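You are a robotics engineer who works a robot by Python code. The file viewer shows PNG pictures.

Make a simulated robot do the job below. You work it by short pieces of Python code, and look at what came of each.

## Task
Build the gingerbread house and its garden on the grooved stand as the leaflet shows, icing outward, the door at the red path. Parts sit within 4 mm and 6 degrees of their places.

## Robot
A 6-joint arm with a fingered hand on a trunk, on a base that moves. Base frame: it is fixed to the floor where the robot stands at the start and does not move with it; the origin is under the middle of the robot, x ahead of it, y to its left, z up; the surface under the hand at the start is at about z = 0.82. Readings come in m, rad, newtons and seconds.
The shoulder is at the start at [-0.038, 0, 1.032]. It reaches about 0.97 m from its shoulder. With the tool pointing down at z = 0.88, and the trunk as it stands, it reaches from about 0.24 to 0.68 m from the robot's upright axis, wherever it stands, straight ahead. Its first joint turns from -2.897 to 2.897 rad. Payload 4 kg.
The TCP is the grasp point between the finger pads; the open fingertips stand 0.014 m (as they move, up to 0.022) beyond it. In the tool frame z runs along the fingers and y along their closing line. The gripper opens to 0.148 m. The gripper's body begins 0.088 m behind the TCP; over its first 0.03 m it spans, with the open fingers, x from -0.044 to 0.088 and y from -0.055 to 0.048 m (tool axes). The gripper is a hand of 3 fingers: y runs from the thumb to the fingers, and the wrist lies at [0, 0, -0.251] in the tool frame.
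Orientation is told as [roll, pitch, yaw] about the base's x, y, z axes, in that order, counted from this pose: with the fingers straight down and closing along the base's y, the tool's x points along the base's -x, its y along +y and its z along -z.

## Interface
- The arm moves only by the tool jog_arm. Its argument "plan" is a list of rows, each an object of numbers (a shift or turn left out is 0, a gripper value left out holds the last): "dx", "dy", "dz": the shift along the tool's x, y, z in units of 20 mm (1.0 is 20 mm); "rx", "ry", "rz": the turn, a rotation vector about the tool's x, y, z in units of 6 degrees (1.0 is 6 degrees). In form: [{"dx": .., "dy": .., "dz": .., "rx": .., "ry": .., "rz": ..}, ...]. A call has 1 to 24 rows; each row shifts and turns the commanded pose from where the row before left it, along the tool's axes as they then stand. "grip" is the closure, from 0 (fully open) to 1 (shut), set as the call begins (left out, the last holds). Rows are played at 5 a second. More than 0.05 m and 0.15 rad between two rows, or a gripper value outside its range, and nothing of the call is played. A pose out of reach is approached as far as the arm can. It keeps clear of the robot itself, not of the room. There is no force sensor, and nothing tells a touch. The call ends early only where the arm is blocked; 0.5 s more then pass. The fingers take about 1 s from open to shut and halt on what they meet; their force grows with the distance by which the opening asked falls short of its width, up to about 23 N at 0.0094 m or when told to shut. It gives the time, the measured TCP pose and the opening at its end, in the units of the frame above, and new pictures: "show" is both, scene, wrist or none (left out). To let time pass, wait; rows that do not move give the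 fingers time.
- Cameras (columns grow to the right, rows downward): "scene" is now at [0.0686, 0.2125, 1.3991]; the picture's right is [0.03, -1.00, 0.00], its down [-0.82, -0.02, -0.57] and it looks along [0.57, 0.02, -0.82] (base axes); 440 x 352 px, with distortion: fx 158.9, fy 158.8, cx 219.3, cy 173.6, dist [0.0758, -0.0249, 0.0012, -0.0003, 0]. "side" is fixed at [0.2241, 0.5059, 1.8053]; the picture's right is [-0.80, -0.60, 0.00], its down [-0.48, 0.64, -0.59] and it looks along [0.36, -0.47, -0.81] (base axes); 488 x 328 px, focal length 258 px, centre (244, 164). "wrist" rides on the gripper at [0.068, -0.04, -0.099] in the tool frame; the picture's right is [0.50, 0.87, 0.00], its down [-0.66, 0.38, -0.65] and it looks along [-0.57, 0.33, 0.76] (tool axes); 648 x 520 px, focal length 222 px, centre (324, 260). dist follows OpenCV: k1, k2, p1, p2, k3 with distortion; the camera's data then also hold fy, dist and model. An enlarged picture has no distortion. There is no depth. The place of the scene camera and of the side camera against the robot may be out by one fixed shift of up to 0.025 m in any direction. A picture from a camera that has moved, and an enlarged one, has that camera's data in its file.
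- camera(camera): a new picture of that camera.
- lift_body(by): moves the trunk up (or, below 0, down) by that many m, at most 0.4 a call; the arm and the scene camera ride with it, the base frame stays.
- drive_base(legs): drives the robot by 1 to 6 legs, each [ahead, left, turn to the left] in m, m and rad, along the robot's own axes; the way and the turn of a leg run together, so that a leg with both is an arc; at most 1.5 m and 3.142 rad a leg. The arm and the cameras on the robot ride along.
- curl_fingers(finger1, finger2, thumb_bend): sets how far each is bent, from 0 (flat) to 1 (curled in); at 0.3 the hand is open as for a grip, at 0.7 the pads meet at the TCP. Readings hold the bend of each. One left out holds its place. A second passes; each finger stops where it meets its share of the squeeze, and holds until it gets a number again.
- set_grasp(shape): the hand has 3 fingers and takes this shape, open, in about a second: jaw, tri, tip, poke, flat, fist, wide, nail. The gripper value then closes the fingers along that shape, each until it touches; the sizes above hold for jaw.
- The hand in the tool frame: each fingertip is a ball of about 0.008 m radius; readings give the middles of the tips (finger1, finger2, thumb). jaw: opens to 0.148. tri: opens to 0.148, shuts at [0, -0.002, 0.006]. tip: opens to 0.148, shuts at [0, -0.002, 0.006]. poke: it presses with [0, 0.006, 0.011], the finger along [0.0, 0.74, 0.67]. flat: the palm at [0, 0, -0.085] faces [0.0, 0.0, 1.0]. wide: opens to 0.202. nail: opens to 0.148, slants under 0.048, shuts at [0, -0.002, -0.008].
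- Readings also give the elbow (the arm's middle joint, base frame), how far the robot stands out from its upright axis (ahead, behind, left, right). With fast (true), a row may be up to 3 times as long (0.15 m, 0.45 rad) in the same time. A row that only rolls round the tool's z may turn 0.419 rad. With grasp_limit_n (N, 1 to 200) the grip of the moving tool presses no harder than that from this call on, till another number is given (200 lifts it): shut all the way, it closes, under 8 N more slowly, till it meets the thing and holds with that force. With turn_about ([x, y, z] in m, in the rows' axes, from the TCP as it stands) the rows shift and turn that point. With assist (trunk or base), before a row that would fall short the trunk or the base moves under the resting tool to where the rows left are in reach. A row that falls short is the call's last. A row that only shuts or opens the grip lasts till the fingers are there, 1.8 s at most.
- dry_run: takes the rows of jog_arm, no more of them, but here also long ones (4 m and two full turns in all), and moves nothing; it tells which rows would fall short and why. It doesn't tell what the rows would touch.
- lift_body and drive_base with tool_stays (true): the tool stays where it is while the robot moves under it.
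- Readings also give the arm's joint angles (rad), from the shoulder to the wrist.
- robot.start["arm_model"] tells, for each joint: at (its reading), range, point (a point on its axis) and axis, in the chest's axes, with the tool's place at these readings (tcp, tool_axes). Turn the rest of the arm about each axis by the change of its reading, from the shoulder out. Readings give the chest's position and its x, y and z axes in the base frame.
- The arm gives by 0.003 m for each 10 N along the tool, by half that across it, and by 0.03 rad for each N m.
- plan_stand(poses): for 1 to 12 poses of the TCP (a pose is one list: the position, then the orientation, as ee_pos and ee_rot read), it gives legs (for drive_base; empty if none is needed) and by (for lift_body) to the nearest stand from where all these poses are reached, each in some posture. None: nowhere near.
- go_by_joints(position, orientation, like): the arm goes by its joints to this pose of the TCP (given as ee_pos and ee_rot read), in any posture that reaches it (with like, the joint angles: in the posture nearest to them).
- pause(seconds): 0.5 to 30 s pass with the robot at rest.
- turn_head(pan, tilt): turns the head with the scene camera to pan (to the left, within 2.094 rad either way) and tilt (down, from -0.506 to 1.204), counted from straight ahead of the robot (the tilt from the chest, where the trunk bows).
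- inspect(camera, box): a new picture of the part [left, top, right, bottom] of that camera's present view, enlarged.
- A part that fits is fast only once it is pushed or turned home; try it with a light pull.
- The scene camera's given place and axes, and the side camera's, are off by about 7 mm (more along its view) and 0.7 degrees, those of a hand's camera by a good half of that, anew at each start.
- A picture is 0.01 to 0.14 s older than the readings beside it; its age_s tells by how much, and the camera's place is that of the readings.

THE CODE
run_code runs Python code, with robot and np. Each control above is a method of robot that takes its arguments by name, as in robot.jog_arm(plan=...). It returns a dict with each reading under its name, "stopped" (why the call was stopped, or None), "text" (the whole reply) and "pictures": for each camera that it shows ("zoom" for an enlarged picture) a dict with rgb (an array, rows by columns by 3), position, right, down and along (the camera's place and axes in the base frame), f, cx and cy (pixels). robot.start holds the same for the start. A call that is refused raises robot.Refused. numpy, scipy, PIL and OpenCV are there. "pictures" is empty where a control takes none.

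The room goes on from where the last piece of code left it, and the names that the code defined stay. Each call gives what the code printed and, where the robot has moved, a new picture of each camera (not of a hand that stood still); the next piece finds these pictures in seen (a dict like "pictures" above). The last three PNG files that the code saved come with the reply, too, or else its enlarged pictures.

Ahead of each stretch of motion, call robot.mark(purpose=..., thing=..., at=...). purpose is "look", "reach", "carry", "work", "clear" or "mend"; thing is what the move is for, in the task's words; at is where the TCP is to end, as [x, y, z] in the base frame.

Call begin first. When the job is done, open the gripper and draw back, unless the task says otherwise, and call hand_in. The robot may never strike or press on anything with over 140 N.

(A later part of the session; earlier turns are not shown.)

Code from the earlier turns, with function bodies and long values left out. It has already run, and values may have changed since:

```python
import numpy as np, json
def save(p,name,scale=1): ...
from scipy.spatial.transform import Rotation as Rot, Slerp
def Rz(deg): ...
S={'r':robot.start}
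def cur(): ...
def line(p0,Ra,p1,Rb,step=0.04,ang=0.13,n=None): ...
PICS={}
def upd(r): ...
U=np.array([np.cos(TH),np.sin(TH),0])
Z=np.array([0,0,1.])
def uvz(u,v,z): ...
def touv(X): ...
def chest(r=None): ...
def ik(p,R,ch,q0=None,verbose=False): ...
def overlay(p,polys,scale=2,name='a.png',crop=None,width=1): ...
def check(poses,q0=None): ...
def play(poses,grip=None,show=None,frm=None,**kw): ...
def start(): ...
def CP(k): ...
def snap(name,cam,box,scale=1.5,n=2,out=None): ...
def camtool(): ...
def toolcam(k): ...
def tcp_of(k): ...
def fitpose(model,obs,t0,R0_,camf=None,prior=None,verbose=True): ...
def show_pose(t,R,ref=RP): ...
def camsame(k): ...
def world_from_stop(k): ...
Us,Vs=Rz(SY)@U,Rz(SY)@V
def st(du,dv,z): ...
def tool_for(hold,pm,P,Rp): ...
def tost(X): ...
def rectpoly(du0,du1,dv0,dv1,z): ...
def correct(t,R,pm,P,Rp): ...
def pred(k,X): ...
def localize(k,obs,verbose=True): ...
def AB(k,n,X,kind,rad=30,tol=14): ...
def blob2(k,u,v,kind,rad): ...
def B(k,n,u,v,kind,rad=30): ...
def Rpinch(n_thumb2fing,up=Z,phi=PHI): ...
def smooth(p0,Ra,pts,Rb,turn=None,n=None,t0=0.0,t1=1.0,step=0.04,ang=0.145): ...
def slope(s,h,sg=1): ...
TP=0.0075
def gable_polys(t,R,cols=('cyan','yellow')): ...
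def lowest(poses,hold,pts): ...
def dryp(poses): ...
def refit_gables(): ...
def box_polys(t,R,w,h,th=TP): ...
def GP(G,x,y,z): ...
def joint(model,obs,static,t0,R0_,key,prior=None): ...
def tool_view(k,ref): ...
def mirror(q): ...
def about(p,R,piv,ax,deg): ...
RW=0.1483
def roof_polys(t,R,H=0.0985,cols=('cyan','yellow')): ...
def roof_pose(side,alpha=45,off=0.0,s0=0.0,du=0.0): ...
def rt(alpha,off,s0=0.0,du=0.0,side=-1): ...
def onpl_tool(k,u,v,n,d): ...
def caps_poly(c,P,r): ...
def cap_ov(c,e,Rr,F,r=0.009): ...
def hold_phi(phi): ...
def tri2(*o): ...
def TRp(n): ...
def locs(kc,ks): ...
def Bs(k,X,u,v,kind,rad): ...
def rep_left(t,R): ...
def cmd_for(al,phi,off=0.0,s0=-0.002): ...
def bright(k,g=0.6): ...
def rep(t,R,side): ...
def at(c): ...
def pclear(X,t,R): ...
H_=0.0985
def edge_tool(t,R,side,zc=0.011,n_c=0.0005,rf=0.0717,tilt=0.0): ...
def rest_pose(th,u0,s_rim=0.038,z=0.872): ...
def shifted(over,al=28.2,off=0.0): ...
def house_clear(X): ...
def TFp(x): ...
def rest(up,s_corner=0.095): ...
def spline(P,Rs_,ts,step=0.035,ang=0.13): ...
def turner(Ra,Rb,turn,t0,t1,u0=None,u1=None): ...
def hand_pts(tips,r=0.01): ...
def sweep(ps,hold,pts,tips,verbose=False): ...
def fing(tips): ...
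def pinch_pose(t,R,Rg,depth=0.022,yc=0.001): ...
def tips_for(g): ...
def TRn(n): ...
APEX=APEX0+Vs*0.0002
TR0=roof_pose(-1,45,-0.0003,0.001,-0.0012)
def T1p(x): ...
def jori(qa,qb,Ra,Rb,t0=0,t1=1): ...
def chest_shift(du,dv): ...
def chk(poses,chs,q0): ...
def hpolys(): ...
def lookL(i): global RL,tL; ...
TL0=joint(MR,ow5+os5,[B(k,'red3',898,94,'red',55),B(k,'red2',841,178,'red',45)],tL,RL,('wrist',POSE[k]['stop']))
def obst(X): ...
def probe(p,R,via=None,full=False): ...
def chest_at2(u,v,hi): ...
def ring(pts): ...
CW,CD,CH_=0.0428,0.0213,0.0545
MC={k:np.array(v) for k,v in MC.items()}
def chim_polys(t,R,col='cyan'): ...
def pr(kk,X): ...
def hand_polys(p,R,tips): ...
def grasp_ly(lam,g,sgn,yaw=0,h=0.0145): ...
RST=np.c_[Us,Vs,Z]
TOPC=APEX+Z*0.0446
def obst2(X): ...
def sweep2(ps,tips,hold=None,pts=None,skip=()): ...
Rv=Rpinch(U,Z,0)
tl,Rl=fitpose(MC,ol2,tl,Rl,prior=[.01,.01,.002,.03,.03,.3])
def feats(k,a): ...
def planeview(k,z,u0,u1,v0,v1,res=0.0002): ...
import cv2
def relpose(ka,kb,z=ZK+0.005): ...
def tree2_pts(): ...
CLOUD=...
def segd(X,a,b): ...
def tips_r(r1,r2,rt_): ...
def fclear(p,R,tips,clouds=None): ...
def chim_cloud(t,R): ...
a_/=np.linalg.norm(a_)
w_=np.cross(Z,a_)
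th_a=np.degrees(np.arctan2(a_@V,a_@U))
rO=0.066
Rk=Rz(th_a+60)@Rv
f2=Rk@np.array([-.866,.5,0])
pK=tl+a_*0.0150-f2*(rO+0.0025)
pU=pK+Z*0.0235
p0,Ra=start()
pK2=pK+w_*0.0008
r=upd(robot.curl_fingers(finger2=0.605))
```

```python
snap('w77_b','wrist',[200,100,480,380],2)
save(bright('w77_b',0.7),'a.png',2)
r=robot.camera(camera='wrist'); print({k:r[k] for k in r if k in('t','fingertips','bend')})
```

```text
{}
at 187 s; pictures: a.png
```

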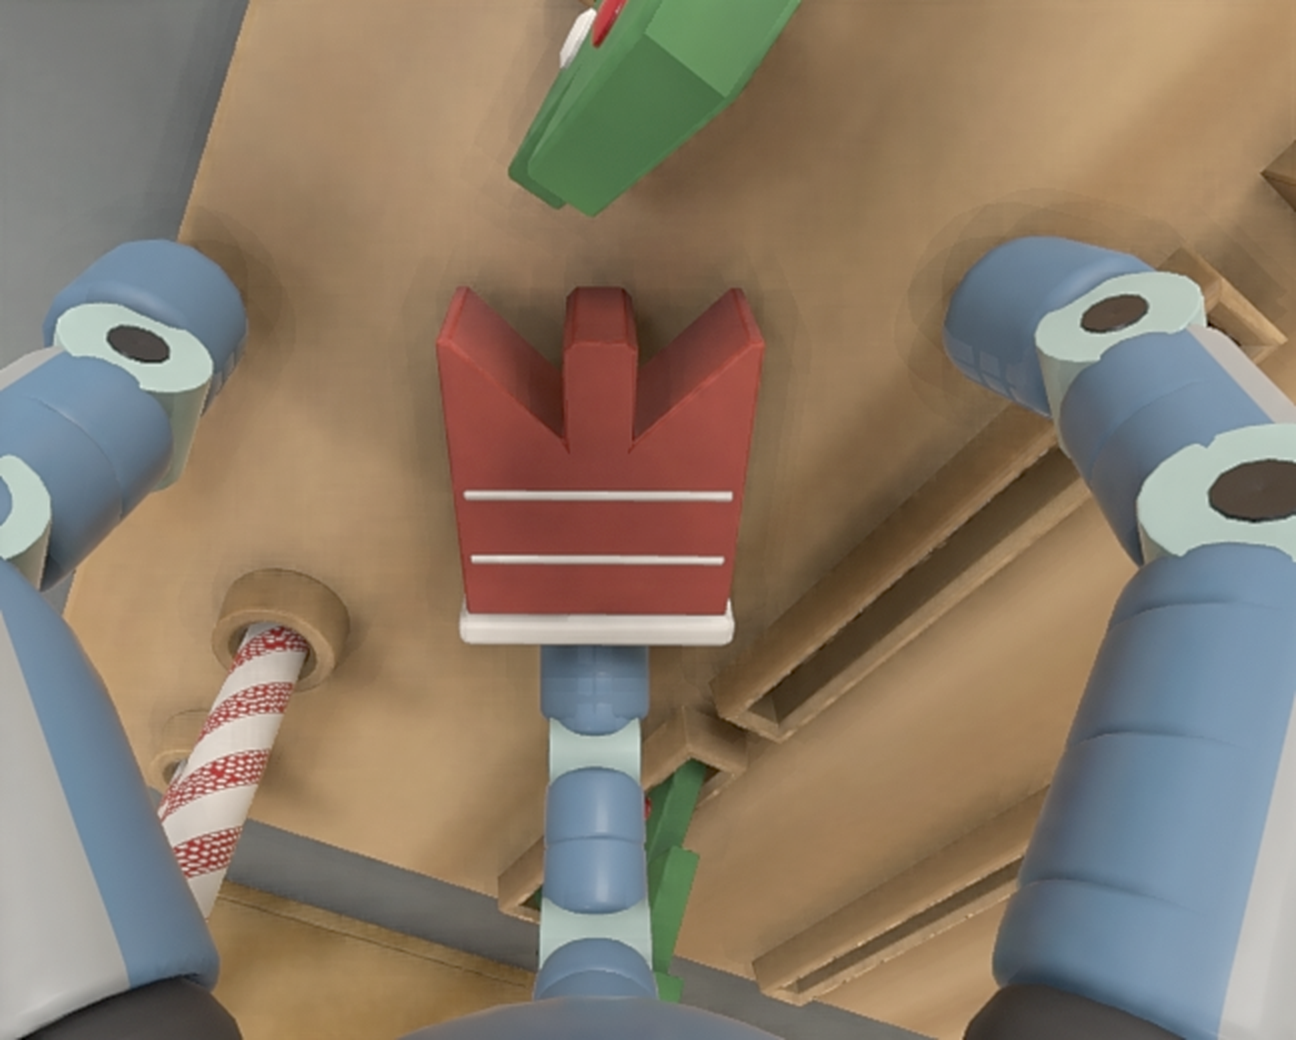

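```python
k='w77_b'
def cobs(k,d):
    names={'l2R':'l2FR','l2L':'l2FL','l1R':'l1FR','l1L':'l1FL','legR':(-CD/2,-CW/2,-CH_+0.0012),'legL':(-CD/2,CW/2,-CH_+0.0012),'legRb':(CD/2,-CW/2+0.0006,-CH_+0.0004),'legLb':(CD/2,CW/2-0.0006,-CH_+0.0004),'topR':(-CD/2,-CW/2,-0.006),'topL':(-CD/2,CW/2,-0.006),'vR':(-CD/2,-0.005,-CH_+0.0158),'vL':(-CD/2,0.005,-CH_+0.0158)}
    return [(k,names[n],*v) for n,v in d.items()]
oh=cobs(k,dict(l2R=(464,495),l2L=(732,496),l1R=(471,559),l1L=(723,561),legR=(438,345),legL=(764,347),legRb=(463,287),legLb=(739,289),topR=(469,612),topL=(726,614),vR=(569,452),vL=(631,452)))
p_,R_=tcp_of(k); h0=(R_.T@(tl-a_*0.036-p_),R_.T@Rl)
HC_=fitpose(MC,oh,*h0,camf=toolcam,prior=[.01,.01,.002,.03,.03,.3]); print(HC_[0],HC_[1].round(3))
def inchim(x,H): return (H[1].T@(np.array(x)-H[0])*1000).round(1)
for r in (0.036,0.034,0.032): print(r,[inchim(f[0]+np.array([0,0,0.006]),HC_) for f in fing(tips_r(r,0.0255,r))])
overlay(toolcam(k),chim_polys(*HC_),2,'a.png')
```

```text
res [2.3, 2.3, 1.9, 2.4, 3.5, 3.8, 0.2, 0.3, 3.4, 3.7, 2.5, 1.8]
sd [0.29 0.27 0.81 0.71 0.81 0.37]
[-0.0174  0.01    0.0126] [[-0.004  0.494 -0.869]
 [ 0.012  0.869  0.494]
 [ 1.    -0.008 -0.01 ]]
0.036 [array([ -0.7,  33.1, -39.6]), array([-0.5,  0.1,  7.9]), array([ -1.2, -33.5, -39.1])]
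0.034 [array([ -0.7,  31.4, -38.5]), array([-0.5,  0.1,  7.9]), array([ -1.2, -31.8, -38.1])]
0.032 [array([ -0.7,  29.7, -37.5]), array([-0.5,  0.1,  7.9]), array([ -1.2, -30.1, -37.1])]
at 187 s; pictures: a.png
```

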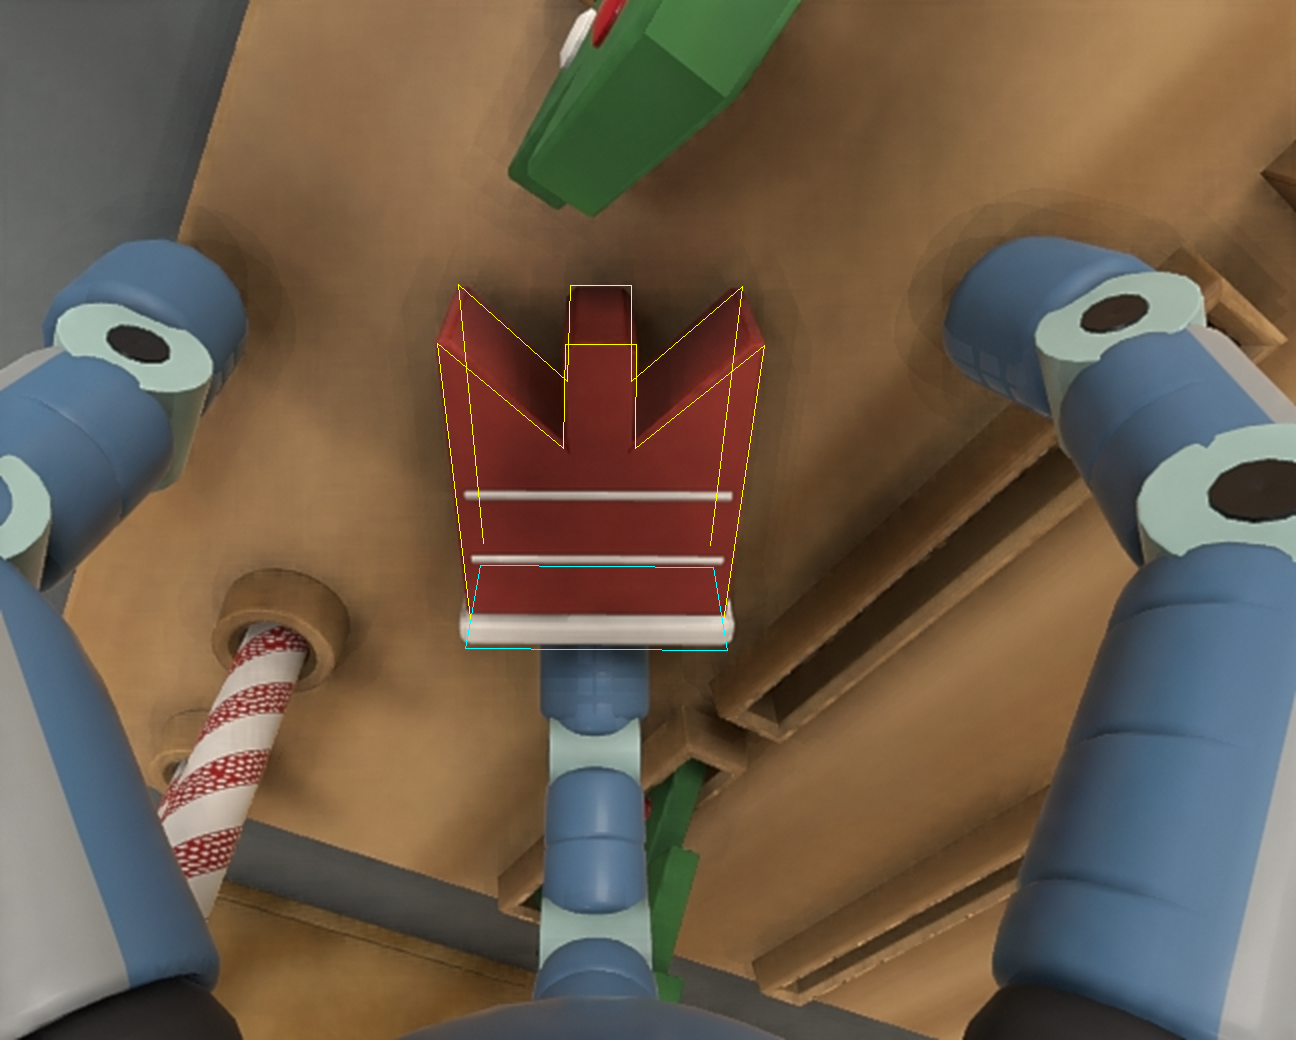

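```python
robot.mark(purpose='mend',thing='chimney',at=cur()[0].tolist())
r=upd(robot.curl_fingers(finger2=0.638)); print(r['fingertips'],r['bend'],r['stopped'])
robot.mark(purpose='reach',thing='chimney',at=cur()[0].tolist())
r=upd(robot.curl_fingers(finger1=0.61,thumb_bend=0.61)); print(r['fingertips'],r['bend'],r['stopped'],r['gripper_width'])
snap('w78_a','wrist',[200,100,480,380],2)
save(bright('w78_a',0.7),'a.png',2)
```

```text
[[0.0569, 0.0331, 0.0069], [-0.0196, 0.0114, 0.0057], [0.0001, -0.0655, 0.0057]] [0.39, 0.63, 0.41] None
[[0.0333, 0.0198, 0.0067], [-0.0196, 0.0114, 0.0057], [-0.0001, -0.0265, 0.0054]] [0.53, 0.63, 0.61] None 0.0421
at 189 s; pictures: scene, wrist, side, a.png
```

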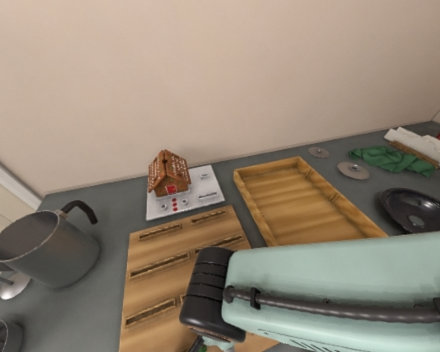

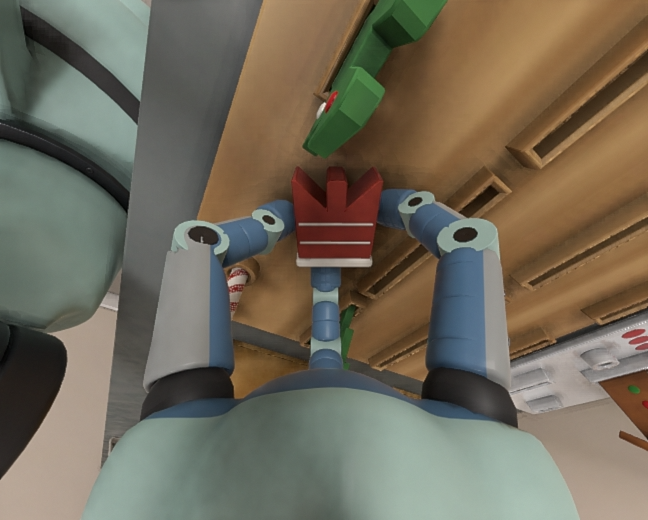

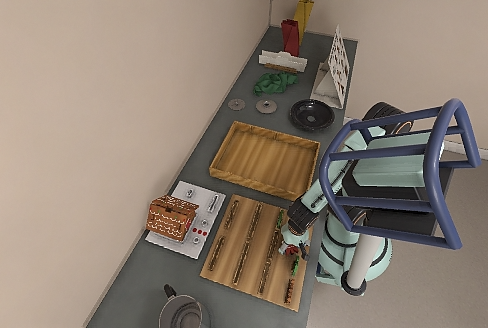

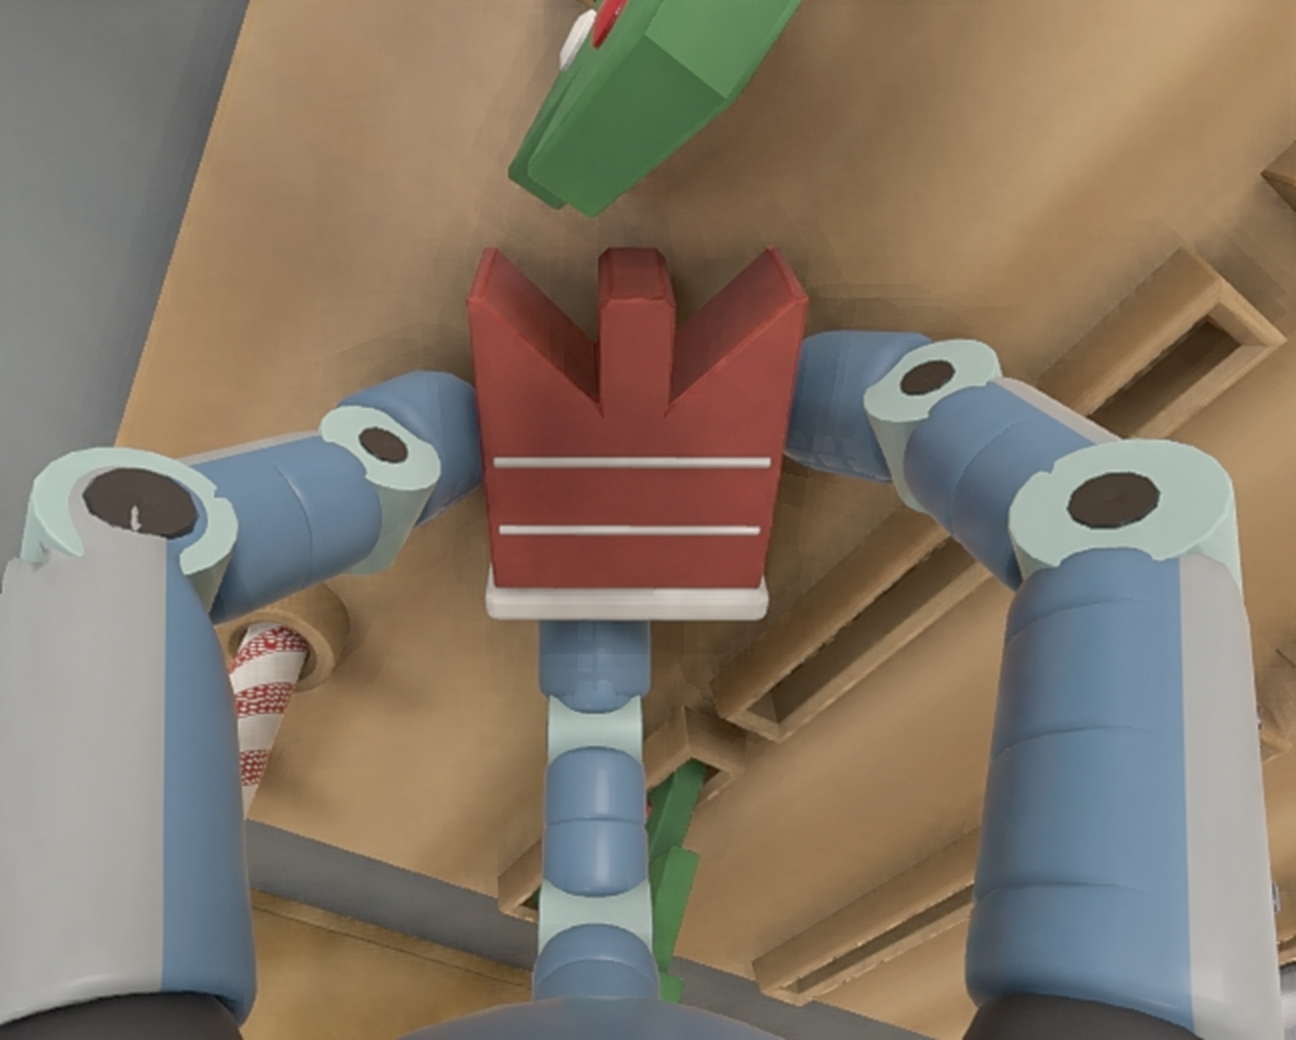

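```python
robot.mark(purpose='reach',thing='chimney',at=cur()[0].tolist())
r=upd(robot.curl_fingers(finger1=0.60,finger2=0.66,thumb_bend=0.65)); print(r['fingertips'],r['bend'],r['stopped'],r['gripper_width'])
snap('w79_a','wrist',[200,100,480,380],2)
save(bright('w79_a',0.7),'a.png',2)
```

```text
[[0.0335, 0.0216, 0.0076], [-0.0176, 0.0121, 0.0078], [-0.0001, -0.0227, 0.0083]] [0.53, 0.63, 0.64] None 0.0404
at 191 s; pictures: scene, wrist, side, a.png
```

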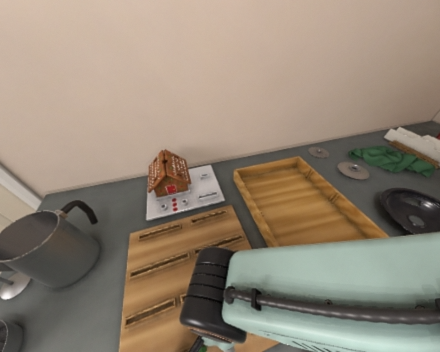

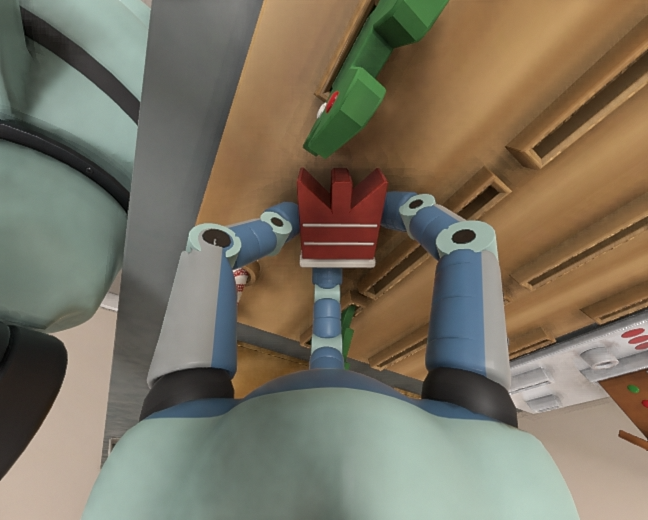

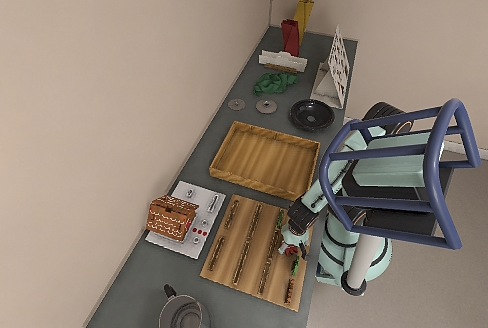

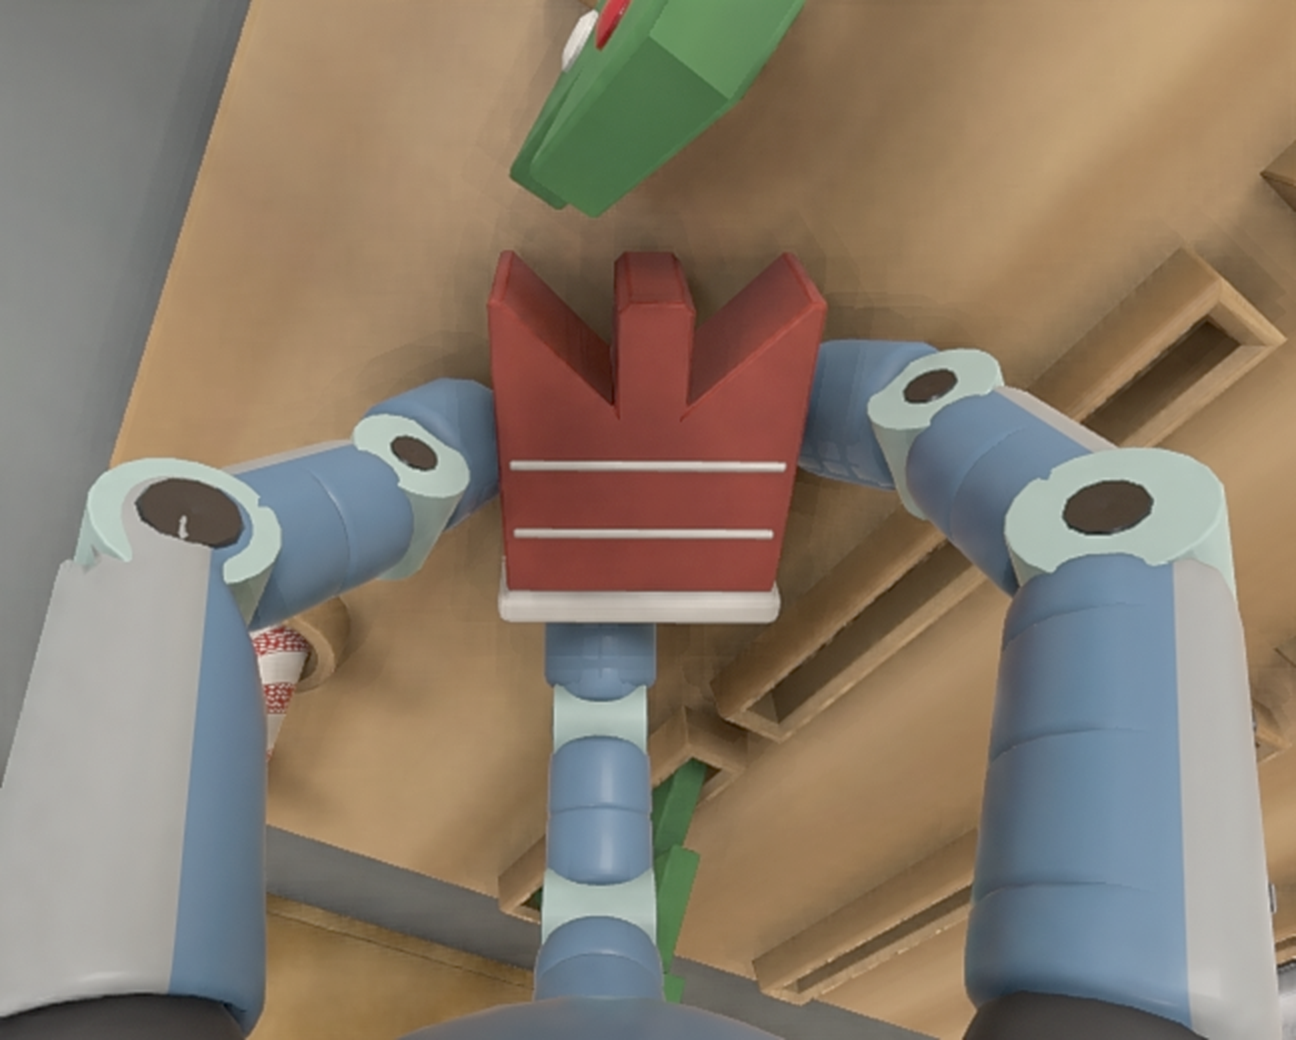

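```python
k='w79_a'
oh=cobs(k,dict(l2R=(510,465),l2L=(786,467),l1R=(514,533),l1L=(773,535),legR=(488,305),legL=(827,307),legRb=(506,251),legLb=(791,254),topR=(507,589),topL=(774,591),vR=(620,421),vL=(681,422)))
HC_=fitpose(MC,oh,*HC_,camf=toolcam,prior=[.01,.01,.002,.03,.03,.3]); print(HC_[0],HC_[1].round(3)); HOLD=HC_
tips=S['r']['fingertips']; print([inchim(f[0]+np.array([0,0,0.006]),HC_) for f in fing(tips)])
ch=chest(); PC=[np.array([x,y,z]) for x in(-0.012,0.012) for y in(-0.023,0,0.023) for z in(0,-0.03,-CH_)]
pS,RS=tool_for(HOLD,(0,0,0),TOPC,RST); pHv=pS+Z*0.022
qS,e=ik(pHv,RS,ch,[-0.66,0.2,0,1.95,-2.3,1.0,1.4]); print(touv(pHv),touv(RS.T).round(2),qS.round(2),e)
def roof_cloud():
    o=[]
    for t,R in (TR0,TL0):
        o+=[t+R@np.array([x,y,z]) for x in np.linspace(-RW/2,RW/2,60) for z in np.linspace(-H_,0,40) for y in(0,)]+[t+R@np.array([x,TP,z]) for x in(-RW/2,RW/2) for z in np.linspace(-H_,0,40)]
    for sx in(-1,1):
        for sd in(-1,1): o+=[APEX+Us*(sx*0.0546+e*TP/2)+Vs*sd*a+Z*b for e in(-1,0,1) for a,b in((0.0338,-0.0175),(0.0373,-0.0175),(0.0415,-0.0217),(0.0458,-0.026),(0.0458,-0.0296))]
    return np.array(o)
CLOUD['roof']=roof_cloud(); print(fclear(pS,RS,tips,{'roof':CLOUD['roof']}),fclear(pS,RS,tips_r(0.048,0.03,0.035),{'roof':CLOUD['roof']}))
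p0,Ra=start(); pa=p0+Z*0.012; qa,_=ik(pa+Z*0.06,Ra,ch,S['r']['joint angles'])
ori=jori(qa,qS,Ra,RS,0.12,0.88)
ps=[(p0+Z*0.005,Ra),(pa,Ra)]+spline([pa,pa+Z*0.065+U*0.015,uvz(0.46,0.075,1.0),uvz(0.62,0.10,1.035),pHv+Z*0.014-U*0.035,pHv],ori,None,step=0.04,ang=0.14)
print(len(ps),check(ps)); print(sweep2(ps[1:],tips,HOLD,PC)); print([ (i,fclear(p,R,tips)) for i,(p,R) in enumerate(ps) if fclear(p,R,tips)])
print(dryp(ps[:24]))
```

```text
res [2.0, 2.1, 1.9, 2.1, 5.2, 5.6, 0.1, 0.2, 3.7, 4.1, 2.7, 3.2]
sd [0.26 0.32 0.82 0.74 0.79 0.4 ]
[-0.0094  0.0133  0.0126] [[ 0.003  0.491 -0.871]
 [-0.003  0.871  0.491]
 [ 1.     0.001  0.004]]
[array([ -0.5,  30.5, -34.6]), array([-0.7, -5. ,  9.1]), array([ -0.5, -29. , -27. ])]
[0.7484 0.0929 1.0104] [[ 0.01  0.49 -0.87]
 [ 0.01  0.87  0.49]
 [ 1.   -0.02  0.  ]] [-0.6   0.23  0.    2.06 -2.46  1.1   1.58] 1.0682915813822966e-10
{'roof': [5.1, 38.1, 13.2]} {'roof': [5.1, 47.0, 13.7]}
19 {'err': 0.0, 'qmin': array([-1.22, -0.45,  0.  ,  2.06, -2.46,  0.88,  0.95]), 'qmax': array([-0.6 ,  0.23,  0.  ,  2.51, -0.21,  1.47,  1.58]), 'qend': array([-0.6 ,  0.23,  0.  ,  2.06, -2.46,  1.1 ,  1.58])}
{'house': 6.1, 'low': 13.4, 'caneL': 43.1, 'tree1': 14.2, 'tree2': 20.1, 'sock': 37.3, 'rim3': 16.3, 'rim1': 22.2}
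[(0, {'rim3': [22.0, 24.8, 67.3]}), (1, {'rim3': [24.5, 29.4, 68.3]}), (18, {'roof': [20.8, 59.7, 30.3]})]
every row is in reach
at 191 s; pictures: scene, wrist, side
```

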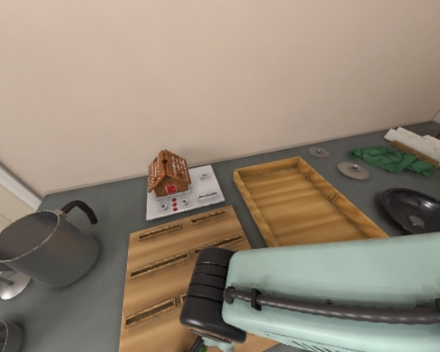

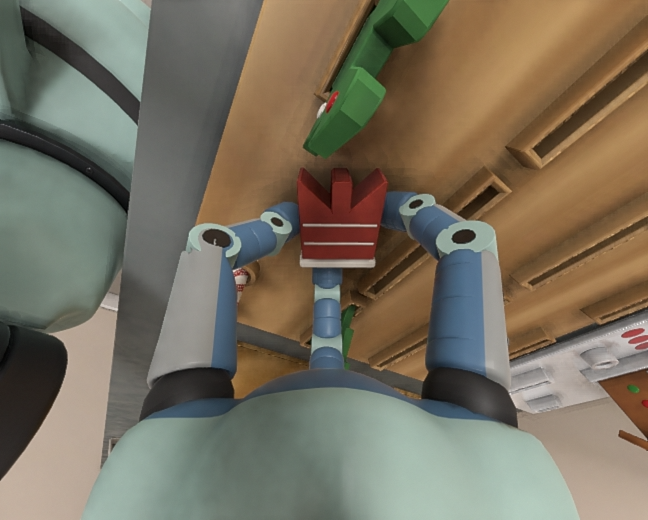

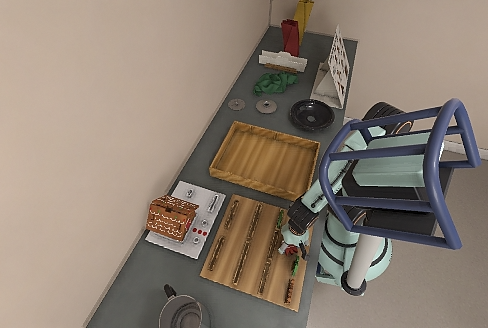

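```python
robot.mark(purpose='carry',thing='chimney',at=pHv.tolist())
r=play(ps[:4]); print(r['fingertips'])
snap('w80_a','wrist',[200,100,480,380],2)
overlay(dict(toolcam('w80_a'),rgb=bright('w80_a',0.7)['rgb']),chim_polys(*HOLD),2,'a.png')
print([touv(p).round(3).tolist() for p,R in ps[3:]])
```

```text
t 192.1 uvz [0.3275 0.0346 0.9318] err mm [ 1.  -0.3  0.5] deg [ 0.14  0.12 -0.09] w 0.0401 q [-0.965, -0.443, 0.0, 2.32, -0.257, 1.154, 0.995] stopped None
{"joints allow a turn about the tool's z of": [1.92, -4.014]}
[[0.0331, 0.0236, 0.0081], [-0.0185, 0.0073, 0.0082], [0.0006, -0.0209, 0.0068]]
[[0.327, 0.035, 0.931], [0.342, 0.039, 0.95], [0.362, 0.045, 0.965], [0.386, 0.052, 0.977], [0.413, 0.061, 0.986], [0.442, 0.07, 0.995], [0.471, 0.078, 1.003], [0.5, 0.086, 1.011], [0.528, 0.092, 1.019], [0.557, 0.097, 1.026], [0.586, 0.099, 1.031], [0.615, 0.1, 1.035], [0.646, 0.098, 1.035], [0.677, 0.096, 1.033], [0.712, 0.093, 1.025], [0.748, 0.093, 1.01]]
at 192 s; pictures: scene, wrist, side, a.png
```

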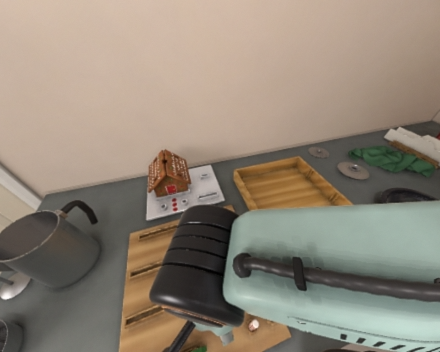

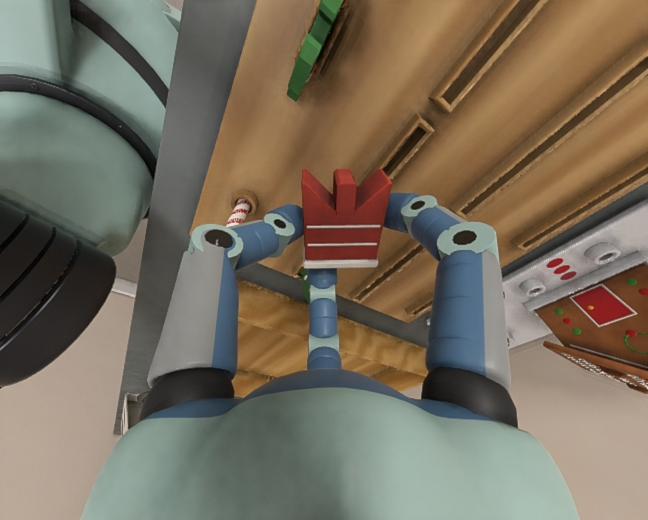

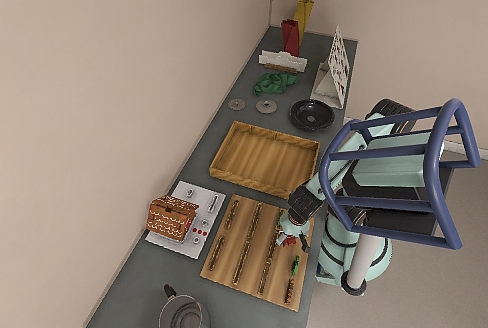

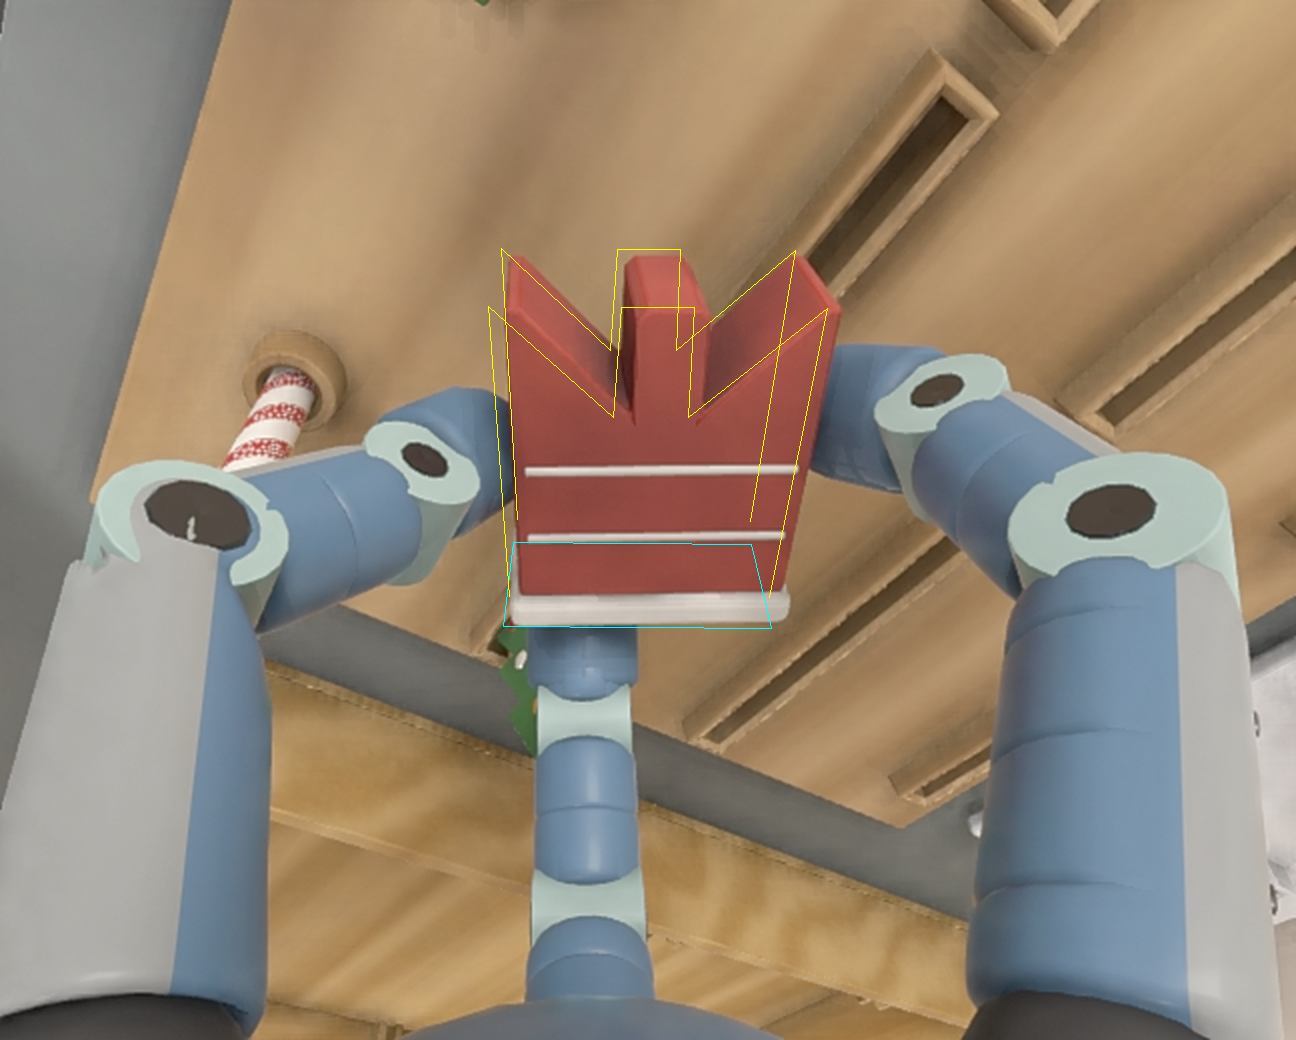

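```python
snap('w80_b','wrist',[200,100,480,380],2,n=3)
A=cv2.cvtColor(PICS['w80_a']['rgb'],cv2.COLOR_RGB2GRAY).astype(np.float32); Bq=cv2.cvtColor(PICS['w80_b']['rgb'],cv2.COLOR_RGB2GRAY).astype(np.float32)
def shift(A,Bq,box):
    x0,y0,x1,y1=[int(v/2) for v in box]; w=cv2.createHanningWindow((x1-x0,y1-y0),cv2.CV_32F)
    return np.round(np.array(cv2.phaseCorrelate(A[y0:y1,x0:x1].copy(),Bq[y0:y1,x0:x1].copy(),w)[0])*2,1)
print([shift(A,Bq,b) for b in((480,230,860,480),(490,440,820,640),(510,630,660,900),(340,380,500,560),(840,330,1020,520))])
save(bright('w80_b',0.7),'a.png',2)
```

```text
[array([-0.1,  1. ]), array([ 0., -0.]), array([1. , 0.9]), array([0., 0.]), array([ 0.1, -0. ])]
at 192 s; pictures: a.png
```

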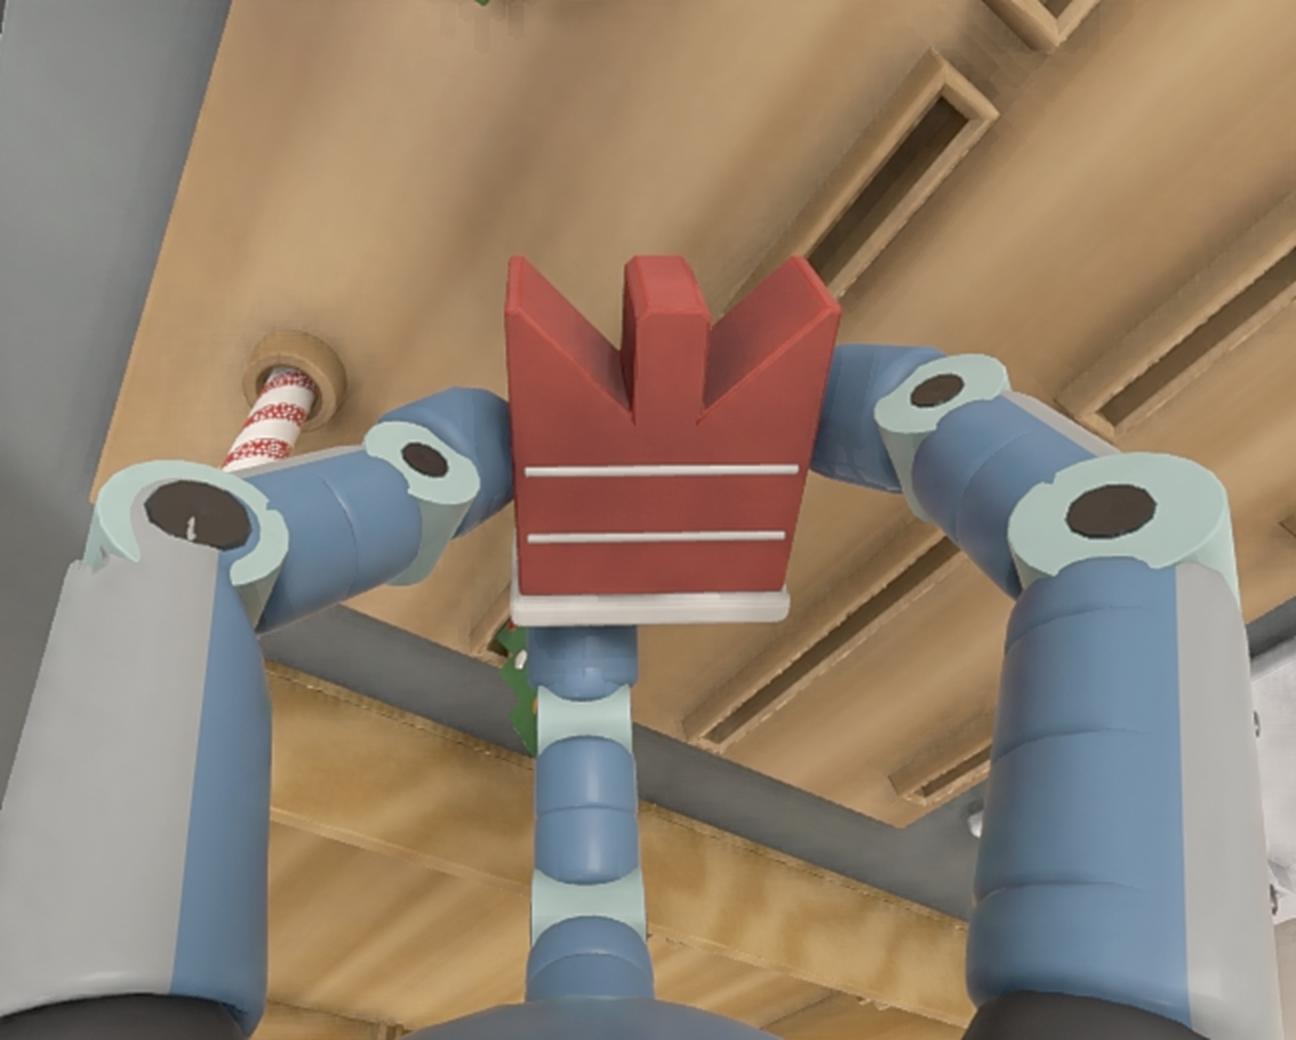

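```python
k='w80_b'
D80=dict(l2R=(525,471),l2L=(799,469),l1R=(528,538),l1L=(785,536),legR=(505,310),legL=(842,309),legRb=(516,255),legLb=(799,256),topR=(520,594),topL=(784,592),vR=(635,425),vL=(697,424))
HOLD=fitpose(MC,cobs(k,D80),*HC_,camf=toolcam,prior=[.01,.01,.002,.03,.03,.3]); print(HOLD[0],HOLD[1].round(3))
tips=S['r']['fingertips']
pS,RS=tool_for(HOLD,(0,0,0),TOPC,RST); pHv=pS+Z*0.029
qS,e=ik(pHv,RS,ch,qS); p0,Ra=start(); qa=np.array(S['r']['joint angles'])
ps=spline([p0,uvz(0.37,0.047,0.968),uvz(0.47,0.076,1.005),uvz(0.62,0.098,1.038),pHv+Z*0.014-U*0.035,pHv],jori(qa,qS,Ra,RS,0.0,0.8),None,step=0.035,ang=0.14)
ps=ps[:-1]+[((ps[-2][0]+pHv*2)/3+Z*0.001,RS),(pHv,RS)]
print(len(ps),check(ps)); print(sweep2(ps,tips,HOLD,PC),fclear(pS,RS,tips,{'roof':CLOUD['roof']})); t=dryp(ps); print(t)
if 'every' in t:
    robot.mark(purpose='carry',thing='chimney',at=pHv.tolist())
    r=play(ps); print(r['fingertips'])
    snap('w81_a','wrist',[200,100,480,380],2); snap('w81_b','wrist',[60,0,620,440],2); snap('s81_a','side',[140,180,215,255],2.5); snap('c81_a','scene',[140,120,215,195],2.5)
    save(bright('w81_b',0.7),'a.png',2); save(bright('s81_a',0.7),'b.png',2.5); save(bright('c81_a',0.7),'c.png',2.5)
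```

```text
res [2.3, 2.5, 2.1, 2.5, 5.8, 5.9, 0.4, 0.5, 3.4, 3.2, 2.6, 2.5]
sd [0.25 0.33 0.81 0.74 0.78 0.39]
[-0.009   0.015   0.0128] [[-0.009  0.489 -0.872]
 [-0.033  0.872  0.489]
 [ 0.999  0.033  0.009]]
17 {'err': 0.0, 'qmin': array([-1.25, -0.4 ,  0.  ,  2.07, -2.51,  1.07,  1.15]), 'qmax': array([-0.58,  0.2 ,  0.  ,  2.28, -0.41,  1.5 ,  1.6 ]), 'qend': array([-0.58,  0.2 ,  0.  ,  2.07, -2.51,  1.07,  1.6 ])}
{'house': 13.1} {'roof': [1.8, 36.6, 14.5]}
every row is in reach

t 195.8 uvz [0.7498 0.0909 1.0168] err mm [ 1.2  0.1 -0.1] deg [ 0.13 -0.07  0.16] w 0.0401 q [-0.583, 0.208, 0.0, 2.072, -2.517, 1.075, 1.604] stopped None
{"joints allow a turn about the tool's z of": [1.396, -4.538]}
[[0.0323, 0.0242, 0.0075], [-0.0185, 0.0073, 0.0082], [0.0002, -0.02, 0.0069]]
at 196 s; pictures: scene, wrist, side, a.png, b.png, c.png
```

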